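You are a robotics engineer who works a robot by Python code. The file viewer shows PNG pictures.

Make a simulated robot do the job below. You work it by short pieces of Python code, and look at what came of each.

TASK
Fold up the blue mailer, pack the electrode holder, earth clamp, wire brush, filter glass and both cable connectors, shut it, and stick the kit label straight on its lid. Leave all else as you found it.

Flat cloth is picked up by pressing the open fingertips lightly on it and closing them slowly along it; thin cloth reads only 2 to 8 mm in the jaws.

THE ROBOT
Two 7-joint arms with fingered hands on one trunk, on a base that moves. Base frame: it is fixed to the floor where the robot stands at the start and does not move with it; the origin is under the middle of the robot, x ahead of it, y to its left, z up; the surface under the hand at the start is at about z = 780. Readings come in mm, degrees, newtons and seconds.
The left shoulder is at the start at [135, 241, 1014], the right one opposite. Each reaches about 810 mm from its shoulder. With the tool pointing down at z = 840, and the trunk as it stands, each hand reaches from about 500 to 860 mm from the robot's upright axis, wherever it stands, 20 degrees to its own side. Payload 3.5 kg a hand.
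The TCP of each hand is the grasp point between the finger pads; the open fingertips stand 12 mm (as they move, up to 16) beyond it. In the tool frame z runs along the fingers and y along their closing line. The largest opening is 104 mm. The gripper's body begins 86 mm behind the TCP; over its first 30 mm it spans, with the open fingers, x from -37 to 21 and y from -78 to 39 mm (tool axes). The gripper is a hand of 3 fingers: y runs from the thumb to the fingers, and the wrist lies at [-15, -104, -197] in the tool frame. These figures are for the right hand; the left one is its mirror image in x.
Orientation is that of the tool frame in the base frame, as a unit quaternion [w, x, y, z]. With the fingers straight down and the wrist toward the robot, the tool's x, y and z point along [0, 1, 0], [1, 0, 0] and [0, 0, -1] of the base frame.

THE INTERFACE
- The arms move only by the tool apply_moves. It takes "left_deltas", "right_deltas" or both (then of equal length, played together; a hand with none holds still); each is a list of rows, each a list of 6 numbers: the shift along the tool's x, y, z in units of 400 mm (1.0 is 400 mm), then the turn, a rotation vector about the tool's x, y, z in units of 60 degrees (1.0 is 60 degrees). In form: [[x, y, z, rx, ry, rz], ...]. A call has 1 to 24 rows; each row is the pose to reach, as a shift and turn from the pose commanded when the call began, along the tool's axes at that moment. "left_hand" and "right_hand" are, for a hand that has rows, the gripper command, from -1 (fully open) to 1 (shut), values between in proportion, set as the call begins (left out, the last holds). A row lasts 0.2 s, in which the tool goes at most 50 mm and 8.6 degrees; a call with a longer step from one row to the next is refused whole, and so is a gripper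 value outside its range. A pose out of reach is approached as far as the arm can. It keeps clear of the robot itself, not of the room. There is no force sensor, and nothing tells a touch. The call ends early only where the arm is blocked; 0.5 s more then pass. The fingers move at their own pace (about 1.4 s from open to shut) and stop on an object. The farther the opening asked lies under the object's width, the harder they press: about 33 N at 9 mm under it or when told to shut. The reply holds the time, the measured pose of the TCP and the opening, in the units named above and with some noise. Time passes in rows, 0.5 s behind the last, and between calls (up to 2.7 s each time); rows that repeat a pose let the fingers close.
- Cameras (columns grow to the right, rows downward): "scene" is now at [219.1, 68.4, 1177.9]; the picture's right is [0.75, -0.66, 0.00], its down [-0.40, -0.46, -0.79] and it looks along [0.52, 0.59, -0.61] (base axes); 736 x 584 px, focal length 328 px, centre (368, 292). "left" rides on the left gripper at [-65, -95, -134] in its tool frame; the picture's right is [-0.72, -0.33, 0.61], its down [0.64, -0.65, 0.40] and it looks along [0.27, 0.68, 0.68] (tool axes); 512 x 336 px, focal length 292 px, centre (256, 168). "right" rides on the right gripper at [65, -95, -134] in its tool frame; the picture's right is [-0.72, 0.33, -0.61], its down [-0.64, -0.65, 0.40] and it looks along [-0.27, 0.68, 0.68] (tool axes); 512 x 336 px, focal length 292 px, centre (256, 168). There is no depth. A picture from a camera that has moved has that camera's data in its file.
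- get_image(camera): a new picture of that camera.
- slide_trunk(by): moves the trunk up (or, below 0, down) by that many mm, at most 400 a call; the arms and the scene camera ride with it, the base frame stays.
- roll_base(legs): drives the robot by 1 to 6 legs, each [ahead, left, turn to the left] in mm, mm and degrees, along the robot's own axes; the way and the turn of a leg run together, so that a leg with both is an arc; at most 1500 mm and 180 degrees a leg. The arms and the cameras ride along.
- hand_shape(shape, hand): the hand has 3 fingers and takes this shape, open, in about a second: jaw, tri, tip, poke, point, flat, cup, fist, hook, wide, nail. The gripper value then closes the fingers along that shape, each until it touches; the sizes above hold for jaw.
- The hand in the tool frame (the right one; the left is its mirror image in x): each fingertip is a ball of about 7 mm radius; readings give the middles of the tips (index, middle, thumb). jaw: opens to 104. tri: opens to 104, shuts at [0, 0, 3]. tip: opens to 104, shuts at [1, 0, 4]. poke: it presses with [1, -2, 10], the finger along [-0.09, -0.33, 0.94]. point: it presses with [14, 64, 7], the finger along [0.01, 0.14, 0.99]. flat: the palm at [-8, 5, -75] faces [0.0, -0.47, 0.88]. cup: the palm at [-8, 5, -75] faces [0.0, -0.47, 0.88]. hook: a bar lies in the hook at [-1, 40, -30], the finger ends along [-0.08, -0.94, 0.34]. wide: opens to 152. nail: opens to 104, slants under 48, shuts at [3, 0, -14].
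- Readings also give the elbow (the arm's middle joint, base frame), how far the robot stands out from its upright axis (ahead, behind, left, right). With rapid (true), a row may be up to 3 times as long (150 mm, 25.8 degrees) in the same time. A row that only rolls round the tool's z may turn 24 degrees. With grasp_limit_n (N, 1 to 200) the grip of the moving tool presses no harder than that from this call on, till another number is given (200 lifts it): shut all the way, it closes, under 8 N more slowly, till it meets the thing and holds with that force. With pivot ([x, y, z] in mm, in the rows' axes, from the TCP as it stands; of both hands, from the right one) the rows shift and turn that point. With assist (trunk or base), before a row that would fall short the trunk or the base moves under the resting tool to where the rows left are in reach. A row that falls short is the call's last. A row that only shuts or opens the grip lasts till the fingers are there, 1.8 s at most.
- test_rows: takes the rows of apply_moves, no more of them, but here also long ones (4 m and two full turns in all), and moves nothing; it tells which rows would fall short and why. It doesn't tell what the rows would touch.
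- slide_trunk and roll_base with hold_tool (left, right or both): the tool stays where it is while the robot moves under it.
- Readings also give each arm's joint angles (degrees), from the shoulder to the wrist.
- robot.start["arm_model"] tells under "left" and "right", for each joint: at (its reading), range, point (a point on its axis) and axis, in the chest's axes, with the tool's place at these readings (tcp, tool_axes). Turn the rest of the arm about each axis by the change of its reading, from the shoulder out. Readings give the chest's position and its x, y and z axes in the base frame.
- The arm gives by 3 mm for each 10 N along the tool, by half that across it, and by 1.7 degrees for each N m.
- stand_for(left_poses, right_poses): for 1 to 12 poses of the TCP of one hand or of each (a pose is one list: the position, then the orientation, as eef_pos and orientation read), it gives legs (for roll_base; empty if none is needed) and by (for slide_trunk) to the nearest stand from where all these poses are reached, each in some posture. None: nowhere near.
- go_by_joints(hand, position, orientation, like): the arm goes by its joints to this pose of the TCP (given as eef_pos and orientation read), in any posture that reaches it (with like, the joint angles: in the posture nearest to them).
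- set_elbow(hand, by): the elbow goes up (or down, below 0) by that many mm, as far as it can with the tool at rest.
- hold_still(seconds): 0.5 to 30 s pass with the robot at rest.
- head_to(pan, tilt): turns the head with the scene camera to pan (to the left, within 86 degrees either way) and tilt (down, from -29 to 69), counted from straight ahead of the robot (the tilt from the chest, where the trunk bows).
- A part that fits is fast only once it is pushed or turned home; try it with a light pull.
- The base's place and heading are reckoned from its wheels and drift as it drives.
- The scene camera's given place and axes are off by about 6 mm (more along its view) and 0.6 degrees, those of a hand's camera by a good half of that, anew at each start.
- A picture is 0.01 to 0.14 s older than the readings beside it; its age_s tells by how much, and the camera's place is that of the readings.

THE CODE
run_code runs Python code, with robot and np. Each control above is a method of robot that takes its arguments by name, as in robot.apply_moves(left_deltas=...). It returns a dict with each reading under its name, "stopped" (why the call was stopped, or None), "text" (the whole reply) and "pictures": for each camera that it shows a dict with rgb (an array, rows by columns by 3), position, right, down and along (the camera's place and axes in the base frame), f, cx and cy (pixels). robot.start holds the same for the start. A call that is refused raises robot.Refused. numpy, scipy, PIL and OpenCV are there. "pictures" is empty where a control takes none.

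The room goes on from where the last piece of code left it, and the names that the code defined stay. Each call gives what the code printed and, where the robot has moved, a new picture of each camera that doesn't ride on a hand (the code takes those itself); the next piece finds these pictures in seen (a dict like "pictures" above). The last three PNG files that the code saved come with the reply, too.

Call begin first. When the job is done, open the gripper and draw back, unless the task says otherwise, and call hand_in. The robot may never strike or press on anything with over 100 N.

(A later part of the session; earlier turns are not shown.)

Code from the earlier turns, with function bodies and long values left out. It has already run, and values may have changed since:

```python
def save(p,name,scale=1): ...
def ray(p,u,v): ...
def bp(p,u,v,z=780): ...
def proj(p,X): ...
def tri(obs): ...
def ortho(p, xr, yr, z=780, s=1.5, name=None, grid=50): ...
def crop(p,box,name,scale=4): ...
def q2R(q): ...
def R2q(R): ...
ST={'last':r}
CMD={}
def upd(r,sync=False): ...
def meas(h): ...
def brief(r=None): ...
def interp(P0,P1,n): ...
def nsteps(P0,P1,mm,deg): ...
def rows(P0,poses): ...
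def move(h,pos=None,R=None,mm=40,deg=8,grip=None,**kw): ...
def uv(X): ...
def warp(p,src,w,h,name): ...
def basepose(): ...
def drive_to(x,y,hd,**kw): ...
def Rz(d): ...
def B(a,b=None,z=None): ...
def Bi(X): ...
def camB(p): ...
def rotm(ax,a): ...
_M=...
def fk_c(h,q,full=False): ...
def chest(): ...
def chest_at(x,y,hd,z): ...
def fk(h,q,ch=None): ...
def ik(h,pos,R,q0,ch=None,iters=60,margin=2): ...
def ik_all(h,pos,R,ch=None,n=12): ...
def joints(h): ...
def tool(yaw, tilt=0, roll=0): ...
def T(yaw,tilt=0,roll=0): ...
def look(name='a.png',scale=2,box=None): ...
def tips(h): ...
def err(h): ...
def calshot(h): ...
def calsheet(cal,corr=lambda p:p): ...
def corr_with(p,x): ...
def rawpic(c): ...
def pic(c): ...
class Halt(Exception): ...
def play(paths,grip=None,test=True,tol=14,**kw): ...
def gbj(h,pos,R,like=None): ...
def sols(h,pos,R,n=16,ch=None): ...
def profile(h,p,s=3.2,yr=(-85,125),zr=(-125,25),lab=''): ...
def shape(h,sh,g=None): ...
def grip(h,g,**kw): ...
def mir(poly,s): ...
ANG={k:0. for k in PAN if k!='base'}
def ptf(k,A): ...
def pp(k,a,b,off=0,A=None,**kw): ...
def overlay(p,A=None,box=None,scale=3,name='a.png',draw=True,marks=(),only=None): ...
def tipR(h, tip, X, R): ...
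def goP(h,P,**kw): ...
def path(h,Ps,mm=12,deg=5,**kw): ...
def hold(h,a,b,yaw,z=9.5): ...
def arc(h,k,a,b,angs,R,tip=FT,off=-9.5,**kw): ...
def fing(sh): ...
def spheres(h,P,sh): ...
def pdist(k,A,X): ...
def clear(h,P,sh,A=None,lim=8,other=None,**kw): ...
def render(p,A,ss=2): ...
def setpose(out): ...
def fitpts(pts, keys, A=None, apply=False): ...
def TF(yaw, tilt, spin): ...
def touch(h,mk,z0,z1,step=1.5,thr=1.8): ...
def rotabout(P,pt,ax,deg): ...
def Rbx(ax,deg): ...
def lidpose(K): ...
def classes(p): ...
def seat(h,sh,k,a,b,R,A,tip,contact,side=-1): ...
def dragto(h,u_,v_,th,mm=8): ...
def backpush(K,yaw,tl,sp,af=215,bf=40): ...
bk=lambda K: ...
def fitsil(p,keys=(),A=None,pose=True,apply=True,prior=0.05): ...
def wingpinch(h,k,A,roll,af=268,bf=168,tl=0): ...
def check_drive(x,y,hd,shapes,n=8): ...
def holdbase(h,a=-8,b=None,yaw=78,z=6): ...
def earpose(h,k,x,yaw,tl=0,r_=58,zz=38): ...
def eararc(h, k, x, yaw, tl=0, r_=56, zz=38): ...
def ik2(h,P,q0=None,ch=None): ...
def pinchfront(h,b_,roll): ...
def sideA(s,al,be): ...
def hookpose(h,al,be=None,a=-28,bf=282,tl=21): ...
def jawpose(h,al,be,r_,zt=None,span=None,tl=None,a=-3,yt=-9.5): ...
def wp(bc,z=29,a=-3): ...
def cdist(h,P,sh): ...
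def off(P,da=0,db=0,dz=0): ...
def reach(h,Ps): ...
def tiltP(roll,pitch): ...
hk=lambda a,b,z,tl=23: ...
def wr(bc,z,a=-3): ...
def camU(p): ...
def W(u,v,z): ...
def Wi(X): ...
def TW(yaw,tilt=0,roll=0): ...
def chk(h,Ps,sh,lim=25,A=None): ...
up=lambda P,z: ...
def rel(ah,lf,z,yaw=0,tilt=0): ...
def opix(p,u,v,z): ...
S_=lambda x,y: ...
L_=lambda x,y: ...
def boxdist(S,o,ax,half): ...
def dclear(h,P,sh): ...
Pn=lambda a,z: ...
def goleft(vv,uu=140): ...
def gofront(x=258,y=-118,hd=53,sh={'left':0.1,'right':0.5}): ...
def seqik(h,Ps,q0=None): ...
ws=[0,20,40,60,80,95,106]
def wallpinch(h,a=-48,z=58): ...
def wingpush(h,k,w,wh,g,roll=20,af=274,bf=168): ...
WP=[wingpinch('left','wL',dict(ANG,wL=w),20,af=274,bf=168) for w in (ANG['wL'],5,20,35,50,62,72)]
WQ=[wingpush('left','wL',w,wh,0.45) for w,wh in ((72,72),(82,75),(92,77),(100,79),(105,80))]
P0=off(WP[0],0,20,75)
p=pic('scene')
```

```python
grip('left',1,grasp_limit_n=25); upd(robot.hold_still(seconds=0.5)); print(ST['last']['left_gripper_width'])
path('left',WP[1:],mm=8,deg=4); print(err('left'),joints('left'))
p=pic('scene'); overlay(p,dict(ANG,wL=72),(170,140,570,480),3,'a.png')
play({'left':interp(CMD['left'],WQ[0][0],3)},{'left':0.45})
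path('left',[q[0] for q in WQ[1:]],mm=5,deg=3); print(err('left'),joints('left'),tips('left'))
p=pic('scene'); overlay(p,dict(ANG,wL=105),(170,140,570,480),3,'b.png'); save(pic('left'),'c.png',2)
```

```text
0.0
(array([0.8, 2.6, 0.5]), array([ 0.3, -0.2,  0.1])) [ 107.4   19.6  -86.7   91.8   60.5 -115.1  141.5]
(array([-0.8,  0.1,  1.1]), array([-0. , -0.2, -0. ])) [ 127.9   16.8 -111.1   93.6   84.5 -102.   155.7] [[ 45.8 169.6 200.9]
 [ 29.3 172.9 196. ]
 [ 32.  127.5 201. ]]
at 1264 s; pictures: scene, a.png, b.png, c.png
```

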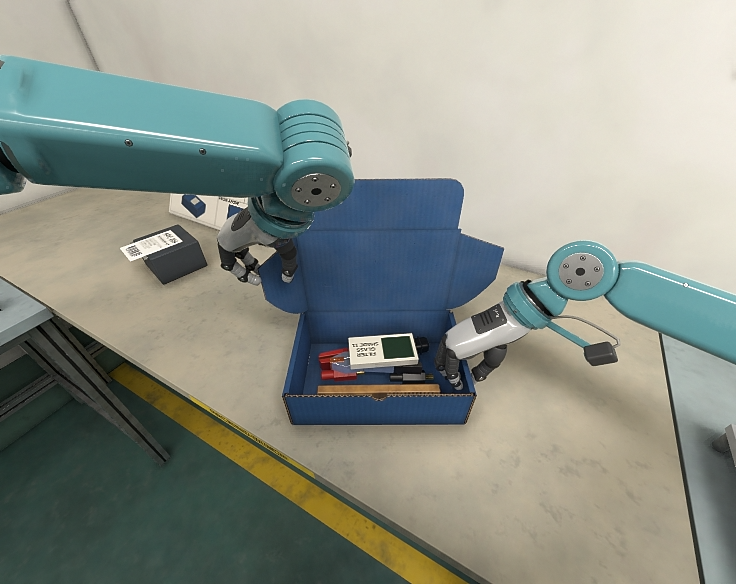

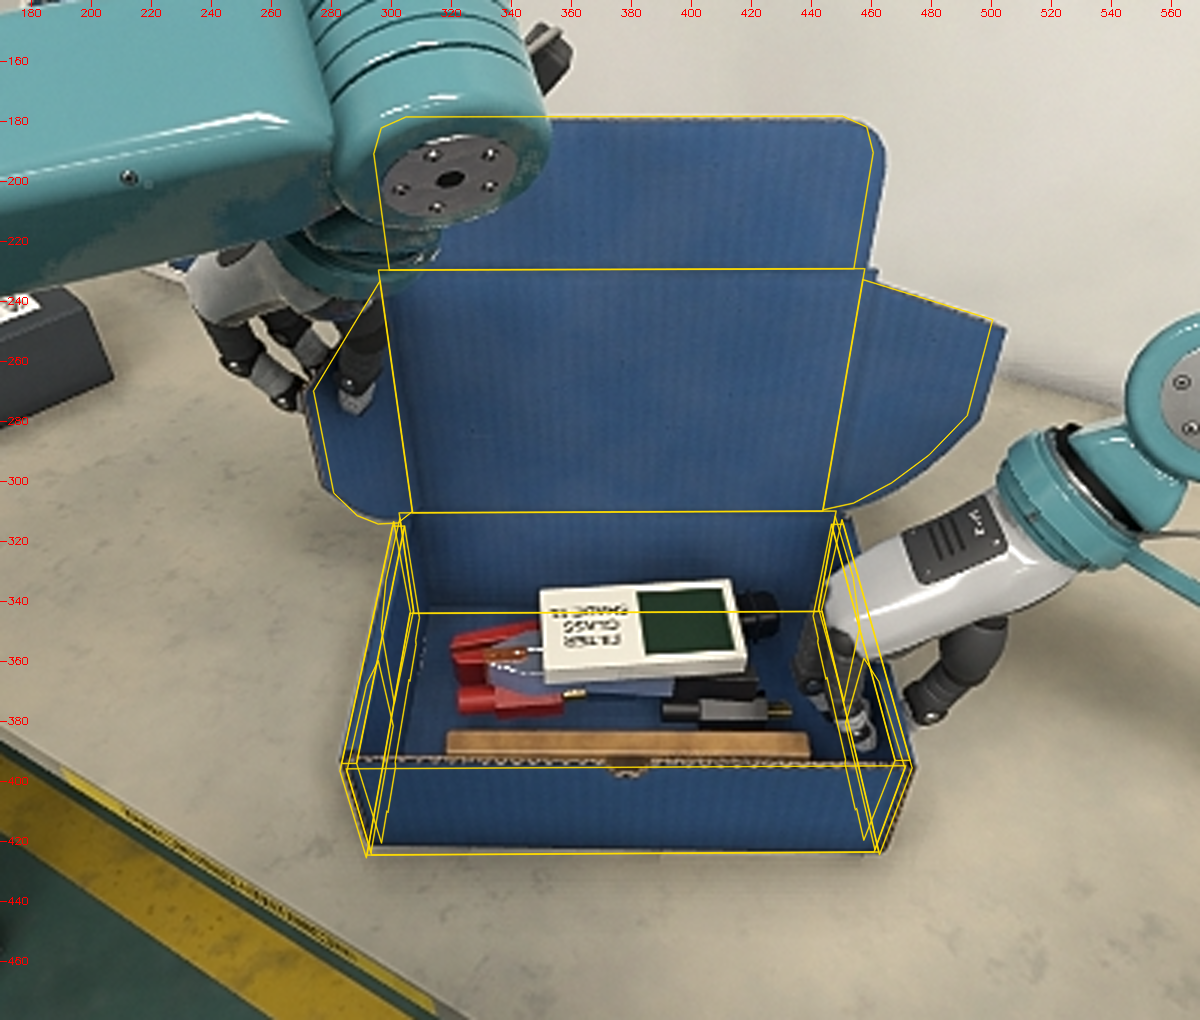

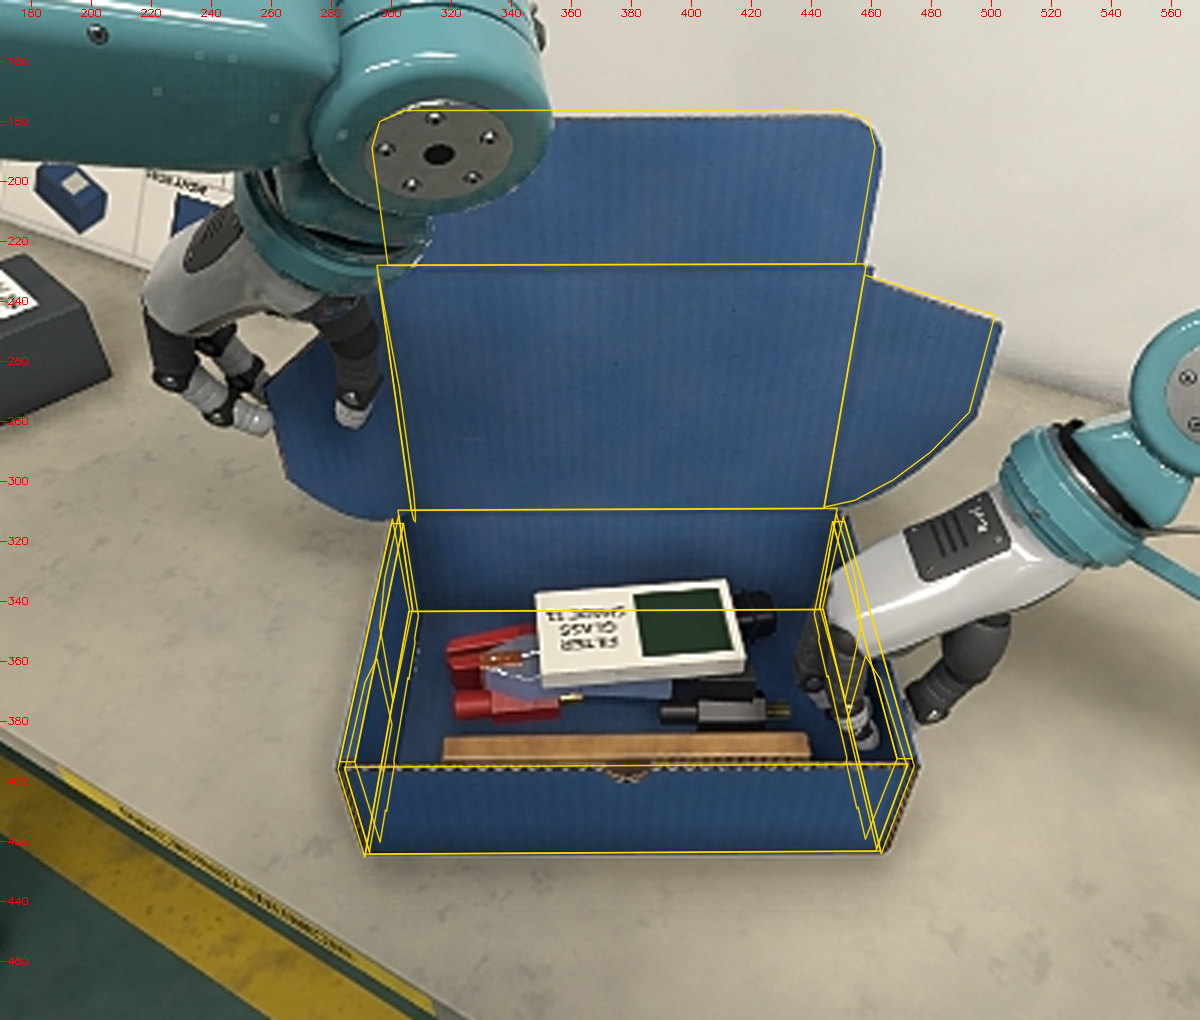

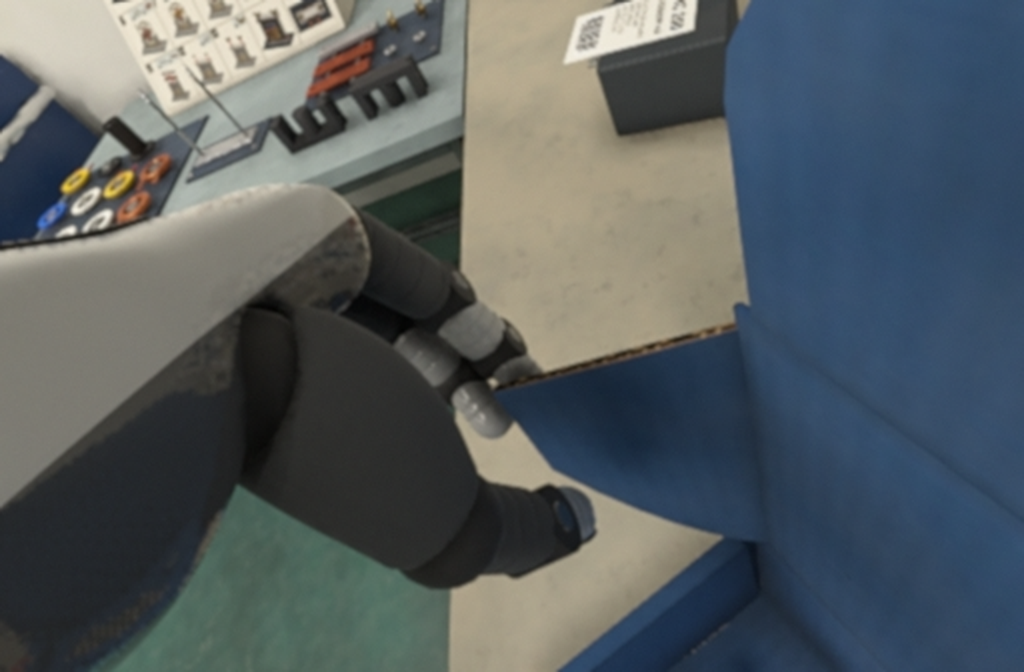

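```python
ANG['wL']=55; o=fitsil(p,['K','lid','wL'],dict(ANG),True,True)
def wingpush(h,k,w,wh,g,roll=20,af=274,bf=162):
    s=1 if k=='wL' else -1; R=wingpinch(h,k,dict(ANG,**{k:wh}),roll,af,bf)[1]; A=dict(ANG,**{k:w})
    return tipR(h,(6,7.25+26*(1-g),3.5),pp(k,af,s*bf,-9,A=A),R),A
WQ=[wingpush('left','wL',w,wh,0.45) for w,wh in ((60,74),(72,75),(82,76),(92,77),(100,78),(106,79))]
for P,A in WQ: print(Bi(P[0]).round(),clear('left',P,0.45,A,lim=15))
print(reach('left',[q[0] for q in WQ])[:300])
```

```text
{'da': -0.1, 'db': -0.7, 'th': -0.1, 'K': 86.6, 'lid': 1.0, 'wL': 50.6} 1724
[ 49. 131. 197.] wL:midT:-4
[ 44. 124. 197.] wL:midT:-1
[ 41. 118. 197.] wL:idxT:-0
[ 40. 111. 197.] wL:idxT:-0
[ 39. 105. 197.] wL:idxT:-0
[ 40. 100. 197.] wL:idxT:-0
ok
at 1264 s; pictures: scene
```

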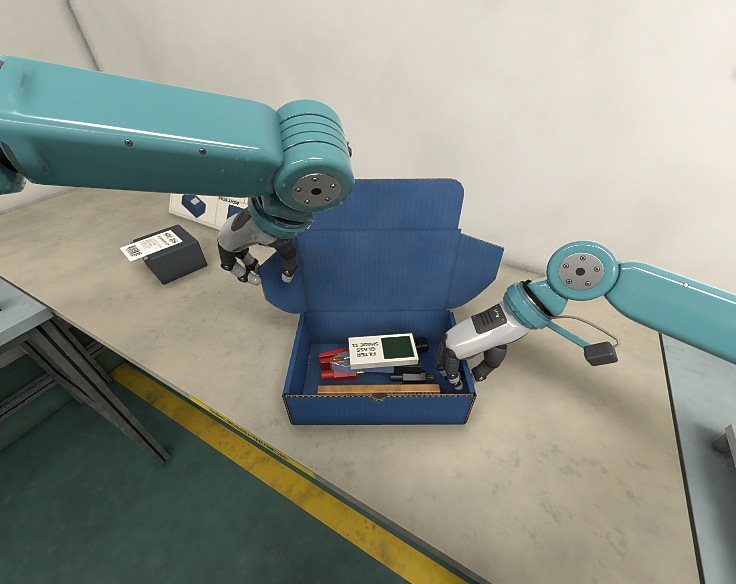

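```python
path('left',[off(WQ[0][0],2,22,2)],mm=6); path('left',[q[0] for q in WQ],mm=5,deg=3); print(err('left'),joints('left'),tips('left'))
p=pic('scene'); overlay(p,dict(ANG,wL=106),(170,140,570,480),3,'b.png'); save(pic('left'),'c.png',2)
```

```text
(array([ 0.6,  1.5, -0.2]), array([-0. , -0.1, -0.1])) [ 125.1    9.  -109.    87.9   83.  -102.9  158. ] [[ 51.4 121.2 195.3]
 [ 34.8 124.  189.4]
 [ 37.   79.9 194.3]]
at 1269 s; pictures: scene, b.png, c.png
```

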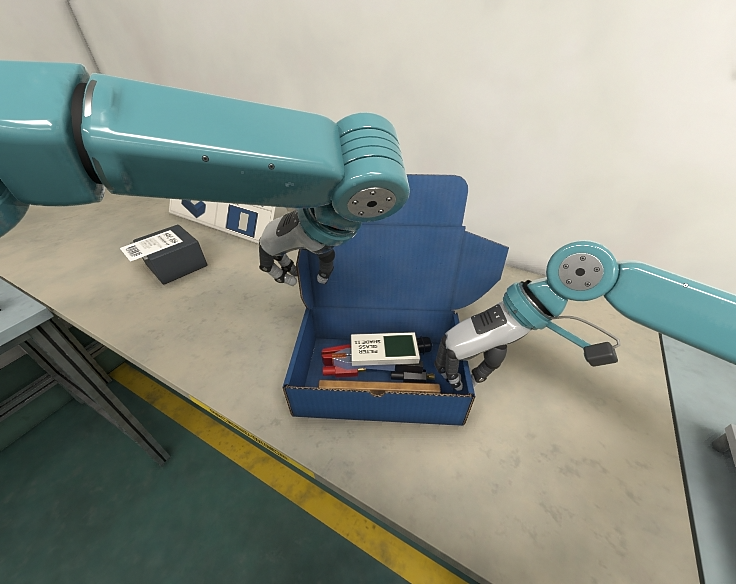

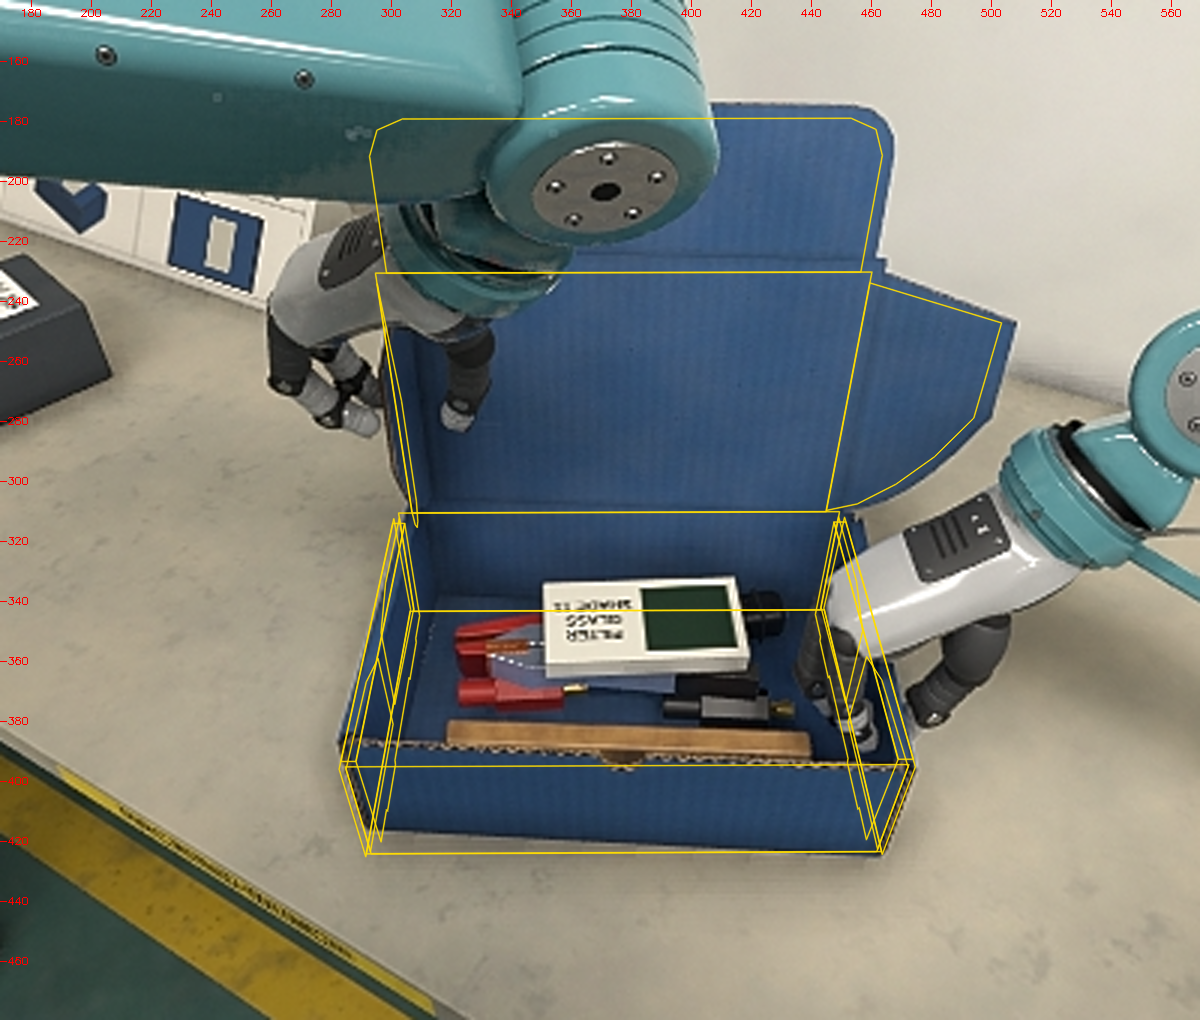

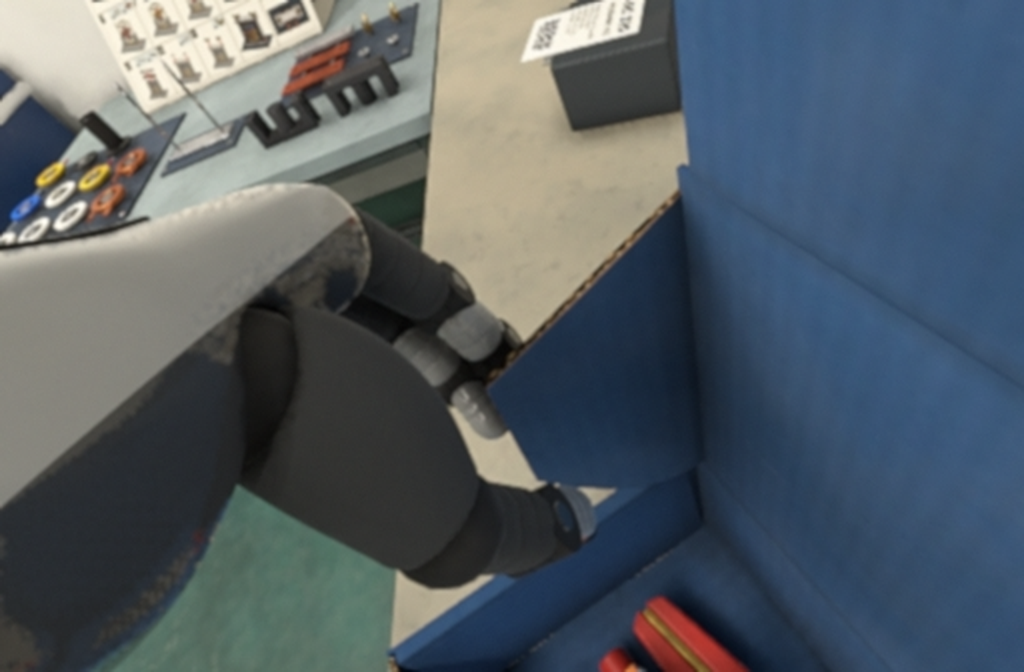

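```python
path('left',[WQ[2][0],WQ[0][0],off(WQ[0][0],0,20,3)],mm=6,deg=3)
path('left',[off(WQ[0][0],-8,22,70)],mm=12); path('left',[(B(-30,260,260),T(10))],mm=25,deg=7)
ANG['wL']=57; p=pic('scene'); o=fitsil(p,['K','lid','wL','tuck','wR'],dict(ANG),True,True); overlay(p,ANG,(170,140,570,480),3,'b.png'); save(pic('left'),'c.png',2); print(err('right'))
```

```text
{'da': 6.5, 'db': -2.4, 'th': -3.3, 'K': 85.2, 'lid': 0.1, 'wL': 59.9, 'tuck': 0.3, 'wR': 1.9} 1882
(array([ 1.4, -0.4, -0.1]), array([ 0.2, -0.1, -0.2]))
at 1275 s; pictures: scene, b.png, c.png
```

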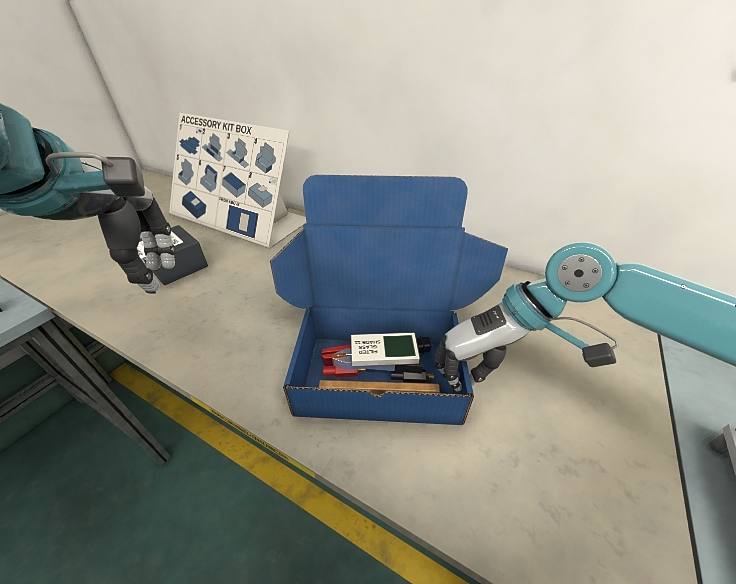

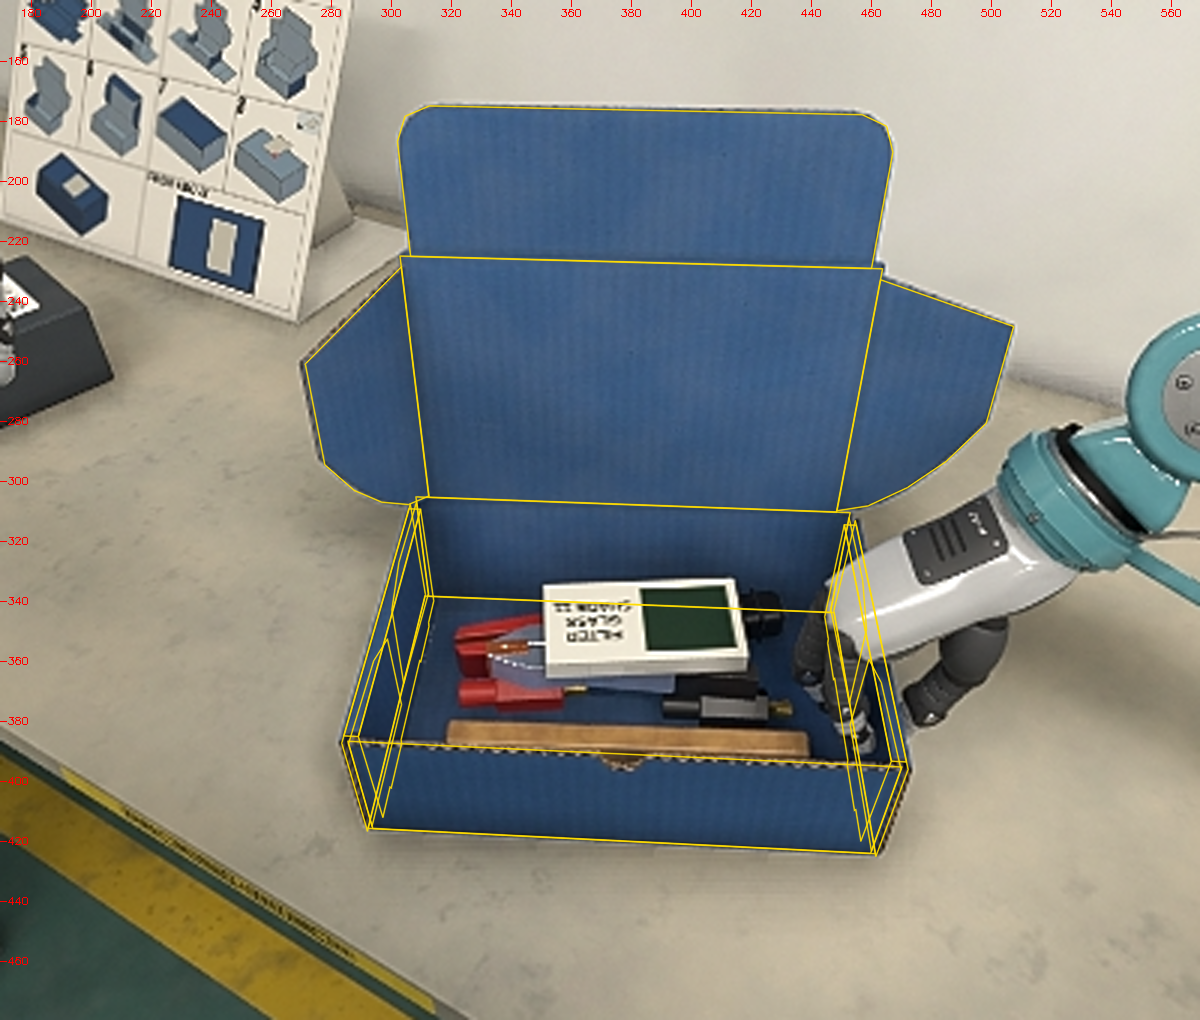

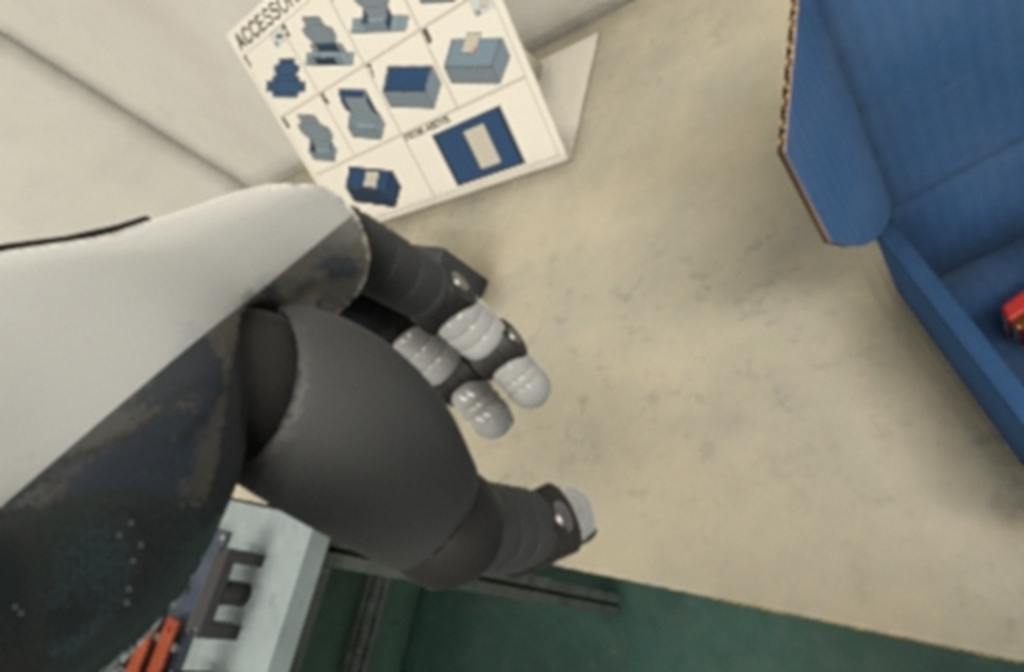

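```python
grip('right',0.4); path('right',[off(CMD['right'],0,0,80)],mm=16); path('right',[(B(-40,-240,240),T(20))],mm=30,deg=8)
path('left',[(B(-70,200,200),T(-50))],mm=30,deg=8); wallpinch('left')
p=pic('scene'); o=fitsil(p,['K','lid','wR'],dict(ANG),True,True)
WP=[wingpinch('right','wR',dict(ANG,wR=w),20,af=274,bf=168) for w in (ANG['wR'],8,20,35,50,62,70)]
WQ=[wingpush('right','wR',w,wh,0.45) for w,wh in ((68,70),(76,71),(84,72),(92,73),(100,74),(106,75))]
P0=off(WP[0],0,-20,75); print(chk('right',[(B(0,-215,275),P0[1]),P0],0.2,25))
path('right',[(B(0,-215,275),P0[1]),P0],mm=30,deg=7,grip={'right':0.2}); path('right',[WP[0]],mm=14)
print(reach('right',WP[1:]+[q[0] for q in WQ])[:300]); print([clear('right',P,0.45,A,lim=20) for P,A in WQ])
save(pic('right'),'a.png',2); p=pic('scene'); overlay(p,ANG,(170,140,570,480),3,'b.png')
```

```text
wall eFL:thT:12 SL:thT:9 IL:midT:9 | []
1.8 (array([ 0.9,  0.5, -2.2]), array([-0. ,  0. ,  0.3]))
{'da': -0.4, 'db': -0.6, 'th': 0.1, 'K': 86.6, 'lid': -1.8, 'wR': 1.1} 1852
[]
ok
['wR:midT:-1', 'wR:idxT:-0', 'wR:idxT:-0', 'wR:idxT:-0', 'wR:idxT:-0', 'wR:idxT:-0']
at 1292 s; pictures: scene, a.png, b.png
```

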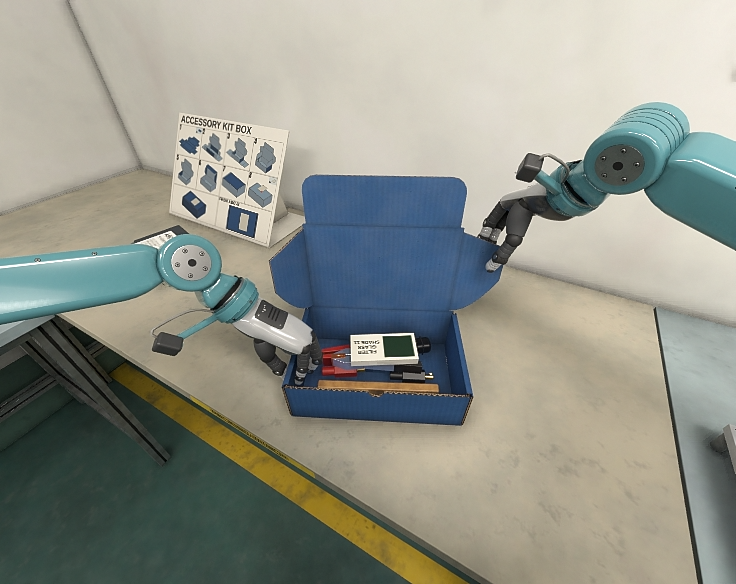

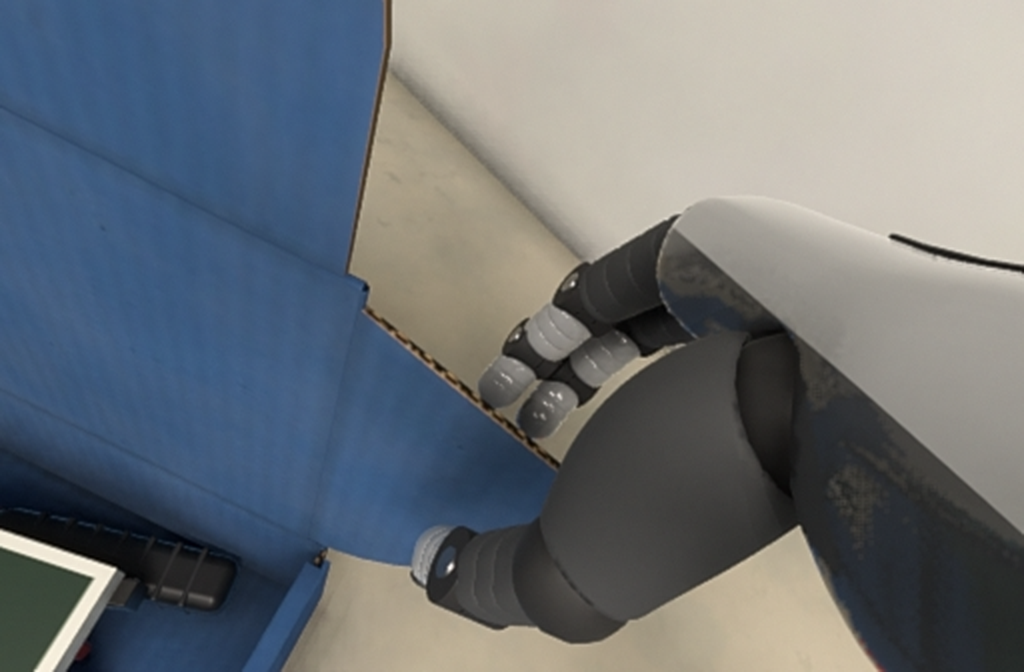

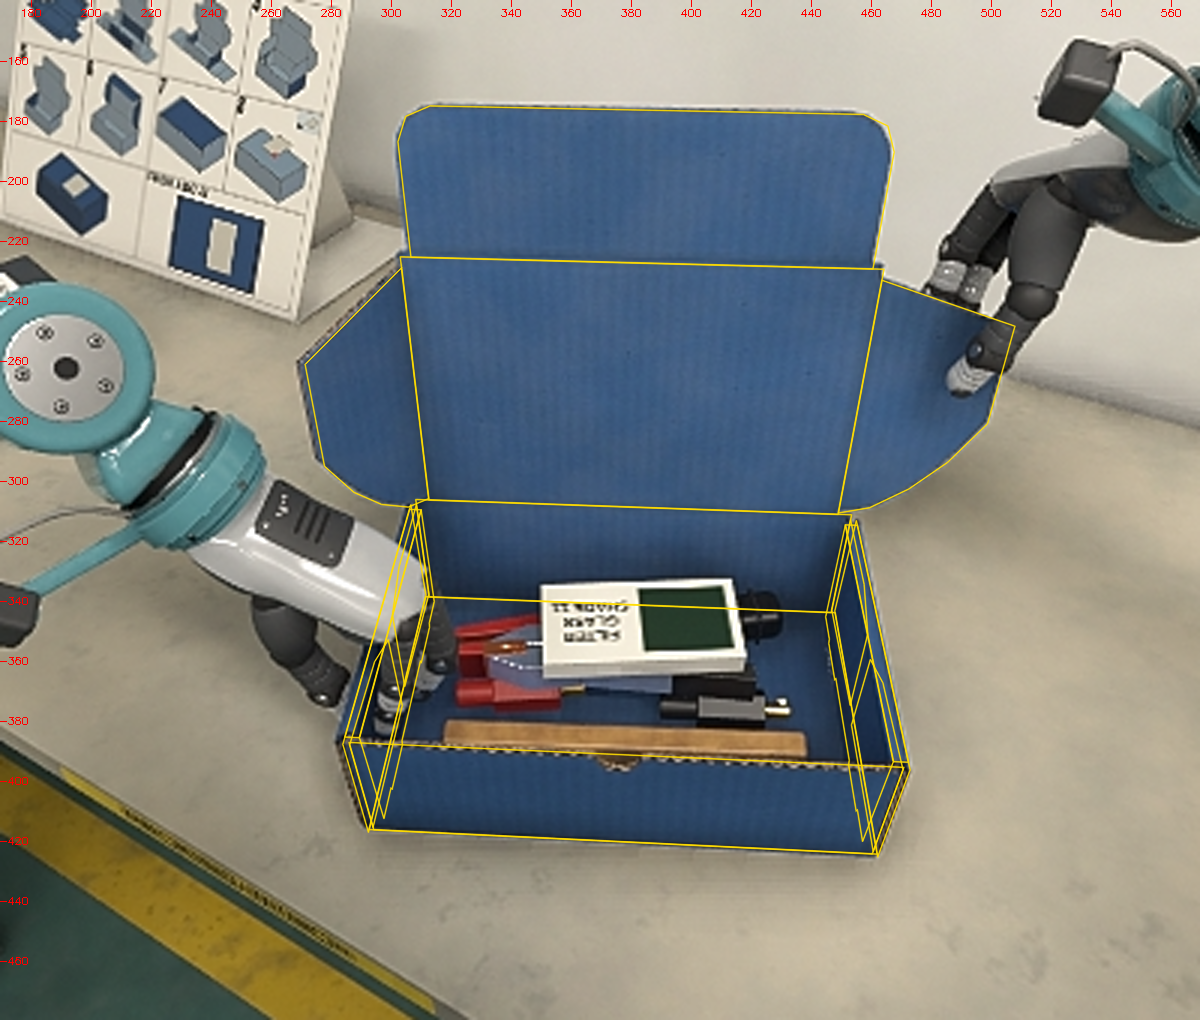

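```python
grip('right',1,grasp_limit_n=25); upd(robot.hold_still(seconds=0.5))
path('right',WP[1:],mm=8,deg=4); print(err('right'),joints('right'))
play({'right':interp(CMD['right'],WQ[0][0],4)},{'right':0.45})
path('right',[q[0] for q in WQ[1:]],mm=5,deg=3); print(err('right'),joints('right'),tips('right'))
p=pic('scene'); overlay(p,dict(ANG,wR=105),(170,140,570,480),3,'a.png'); save(pic('right'),'c.png',2)
path('right',[WQ[2][0],WQ[0][0],off(WQ[0][0],0,-24,3)],mm=6,deg=3)
path('right',[off(WQ[0][0],-8,-26,70)],mm=12); path('right',[(B(-30,-260,260),T(-10))],mm=25,deg=7)
ANG['wR']=57; p=pic('scene'); o=fitsil(p,['K','lid','wL','tuck','wR'],dict(ANG),True,True); overlay(p,ANG,(170,140,570,480),3,'b.png')
```

```text
(array([-0.7, -1.4, -0. ]), array([-0.1, -0.5,  0. ])) [ 109.1   22.4  -88.8   93.3   62.5 -113.   141. ]
(array([ 0.6,  0.1, -0.4]), array([-0.3, -0.1, -0.1])) [ 123.9   11.9 -108.    87.1   82.  -102.8  152.1] [[  56.6 -121.   196.6]
 [  40.8 -123.2  191.9]
 [  39.8  -80.8  197. ]]
{'da': 1.5, 'db': 1.8, 'th': 0.8, 'K': 86.0, 'lid': 1.2, 'wL': 58.1, 'tuck': 0.7, 'wR': 63.8} 1823
at 1310 s; pictures: scene, a.png, c.png, b.png
```

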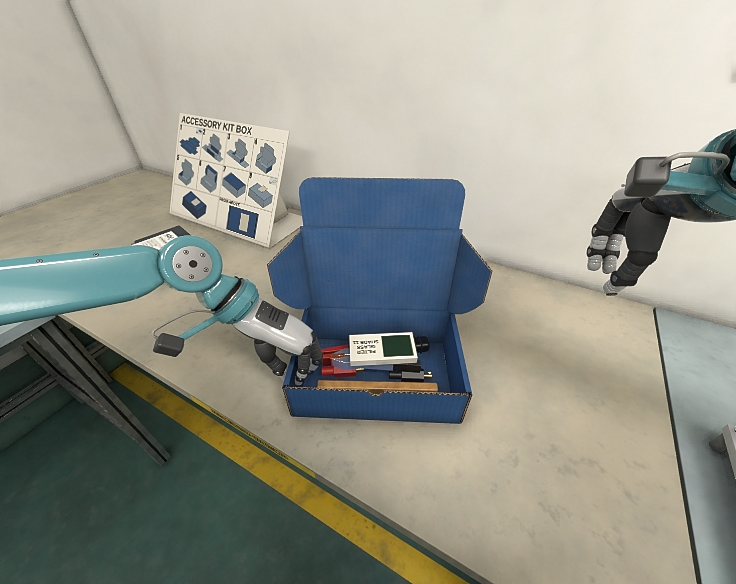

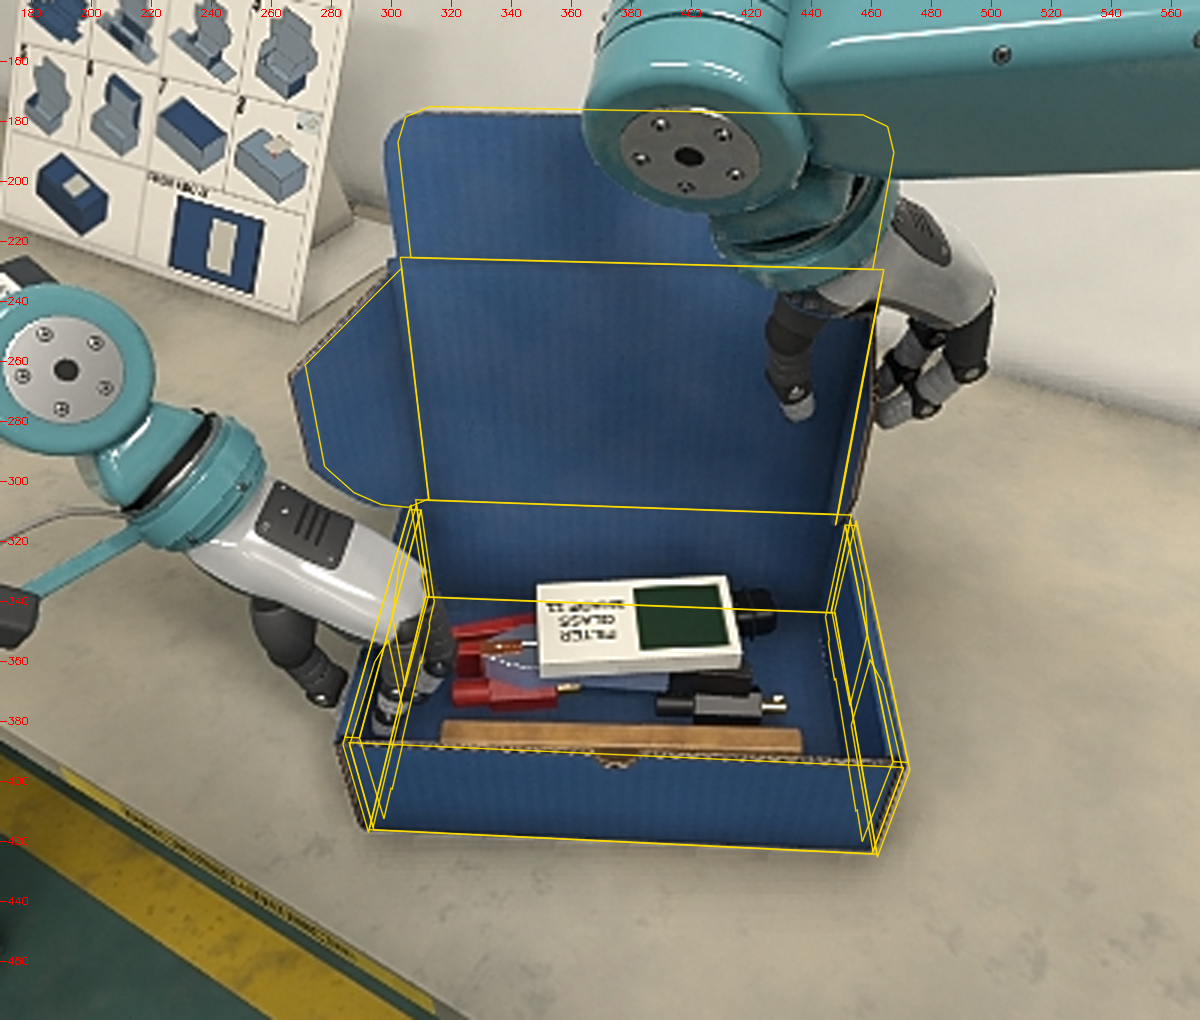

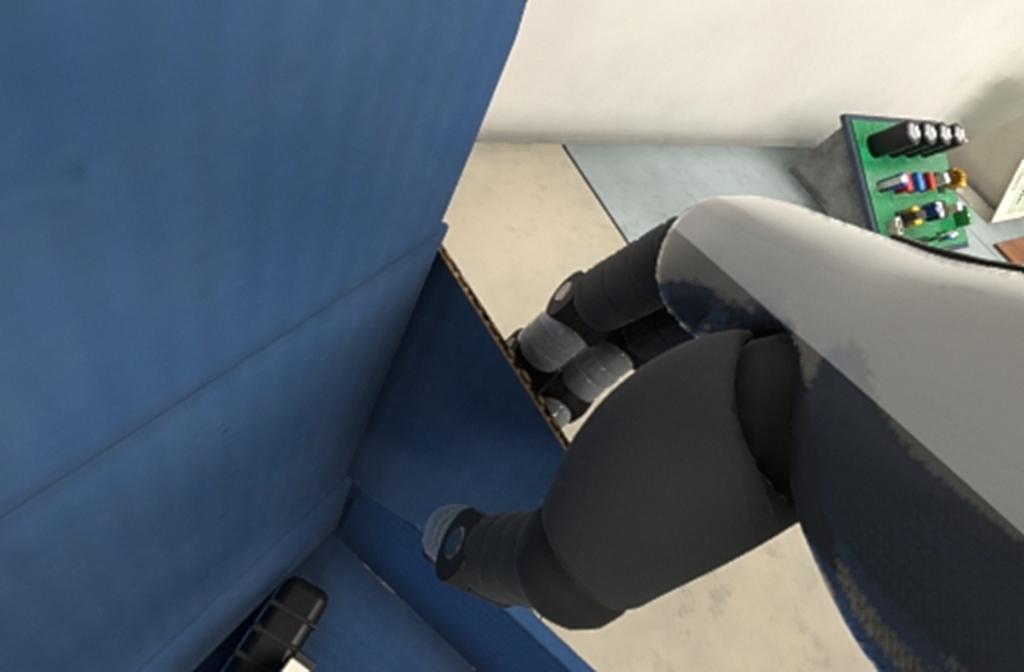

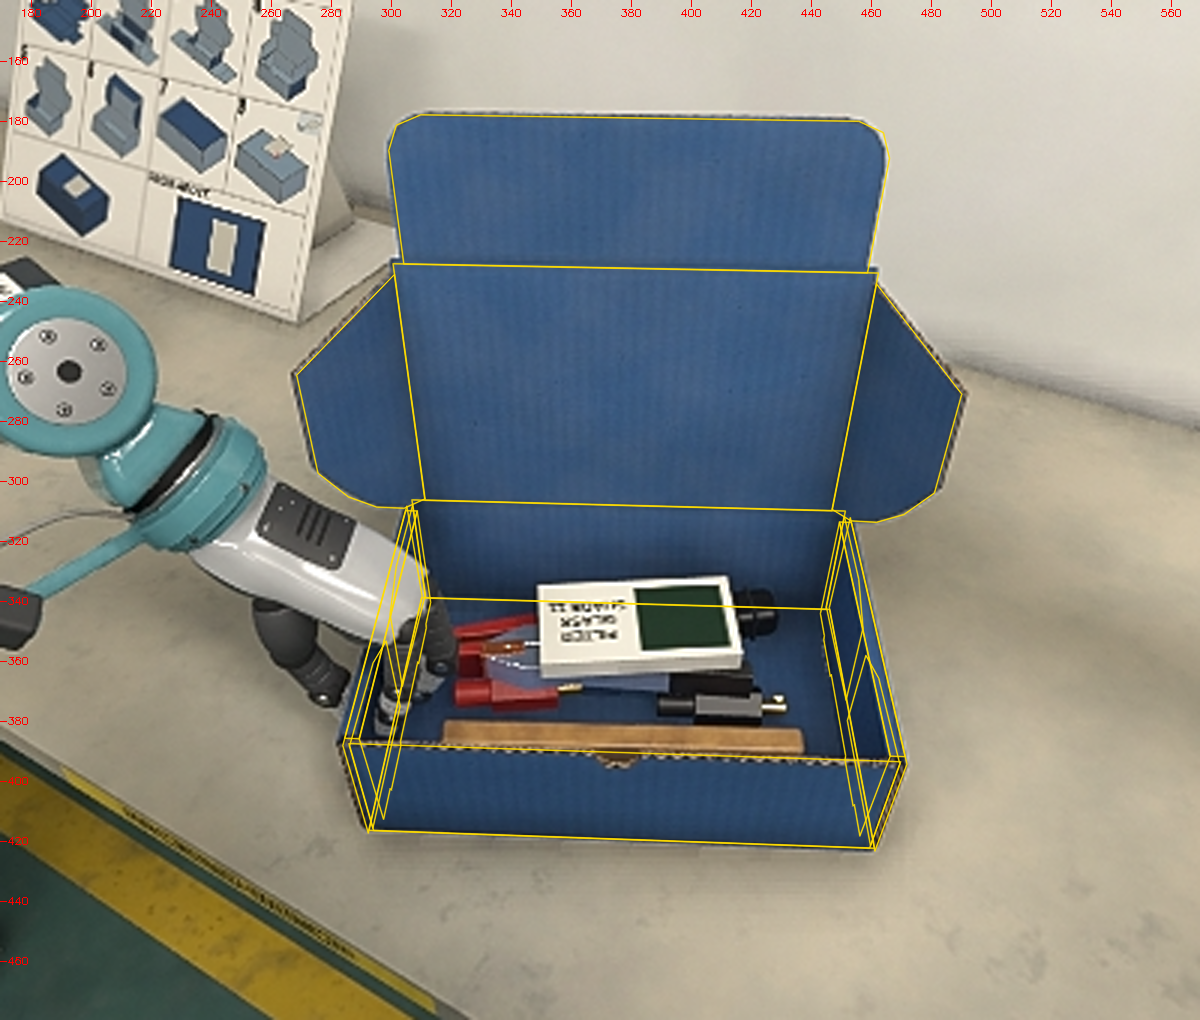

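```python
def tuckpinch(tau,tl,b=-20,af=371,yaw=0,roll=0,A=None):
    A=dict(A or ANG,tuck=tau); R=T(yaw,tl,roll); return (B(pp('tuck',af,b,0,A=A))-R[:,2]*2.5,R),A
TS=[(ANG['tuck'],-3),(4,10),(10,25),(20,42),(32,52),(45,60),(60,66),(75,72),(88,78),(100,83)]
for b_ in (-20,20):
    TP=[tuckpinch(t,tl,b_) for t,tl in TS]
    print(b_,seqik('right',[t[0] for t in TP])[0]); print(reach('right',[off(TP[0][0],0,0,55)]+[t[0] for t in TP])[:300])
    print([ (Bi(P[0]).round().tolist(),clear('right',P,0.9,A,lim=15,other=(CMD['left'],0.9))) for P,A in TP[-3:]])
```

```text
-20 [(31, 0.0), (36, 0.0), (34, 0.0), (27, 0.0), (23, 0.2), (17, 0.1), (9, 0.0), (2, 0.2), (2, 0.1), (10, 0.0)]
ok
[([45.0, -20.0, 257.0], 'tuck:midT:-5'), ([43.0, -20.0, 245.0], 'tuck:midT:-5'), ([43.0, -20.0, 235.0], 'tuck:thT:-5')]
20 [(23, 0.2), (28, 0.0), (30, 0.0), (27, 0.0), (22, 0.2), (18, 0.1), (11, 0.0), (4, 0.0), (2, 0.0), (9, 0.1)]
ok
[([45.0, 20.0, 257.0], 'tuck:midT:-5'), ([43.0, 20.0, 245.0], 'tuck:midT:-5 other:cam-palm:30'), ([43.0, 20.0, 235.0], 'tuck:thT:-5 other:cam-palm:17')]
at 1310 s; pictures: scene
```

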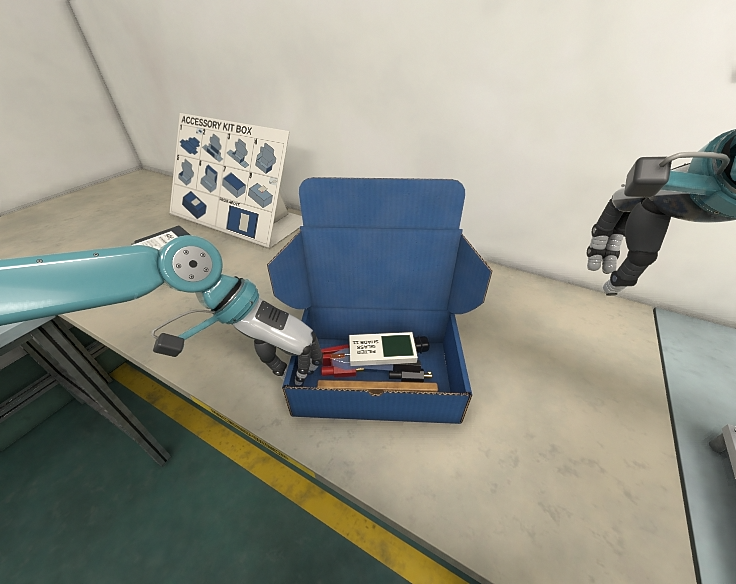

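```python
TP=[tuckpinch(t,tl,-20) for t,tl in TS]; P0=off(TP[0][0],0,0,55); Pm=(B(0,-150,350),T(0,5))
print(chk('right',[Pm,P0],0.2,25))
path('right',[Pm,P0],mm=30,deg=7,grip={'right':0.2}); path('right',[TP[0][0]],mm=14); save(pic('right'),'a.png',2)
grip('right',1,grasp_limit_n=25); upd(robot.hold_still(seconds=0.5))
path('right',[t[0] for t in TP[1:5]],mm=6,deg=4); print(err('right'),err('left'))
p=pic('scene'); overlay(p,TP[4][1],(170,140,570,480),3,'b.png'); overlay(pic('right'),TP[4][1],(0,0,512,336),2,'c.png')
```

```text
[((65, -63, 349), 'tuck:midT:21'), ((75, -49, 349), 'tuck:midT:20'), ((86, -34, 348), 'tuck:midT:23')]
(array([ 0.1,  0.1, -0.7]), array([-0. ,  0.6, -0.3])) (array([ 0.1, -1.1, -0.8]), array([-0.1,  0.2,  0.2]))
at 1320 s; pictures: scene, a.png, b.png, c.png
```

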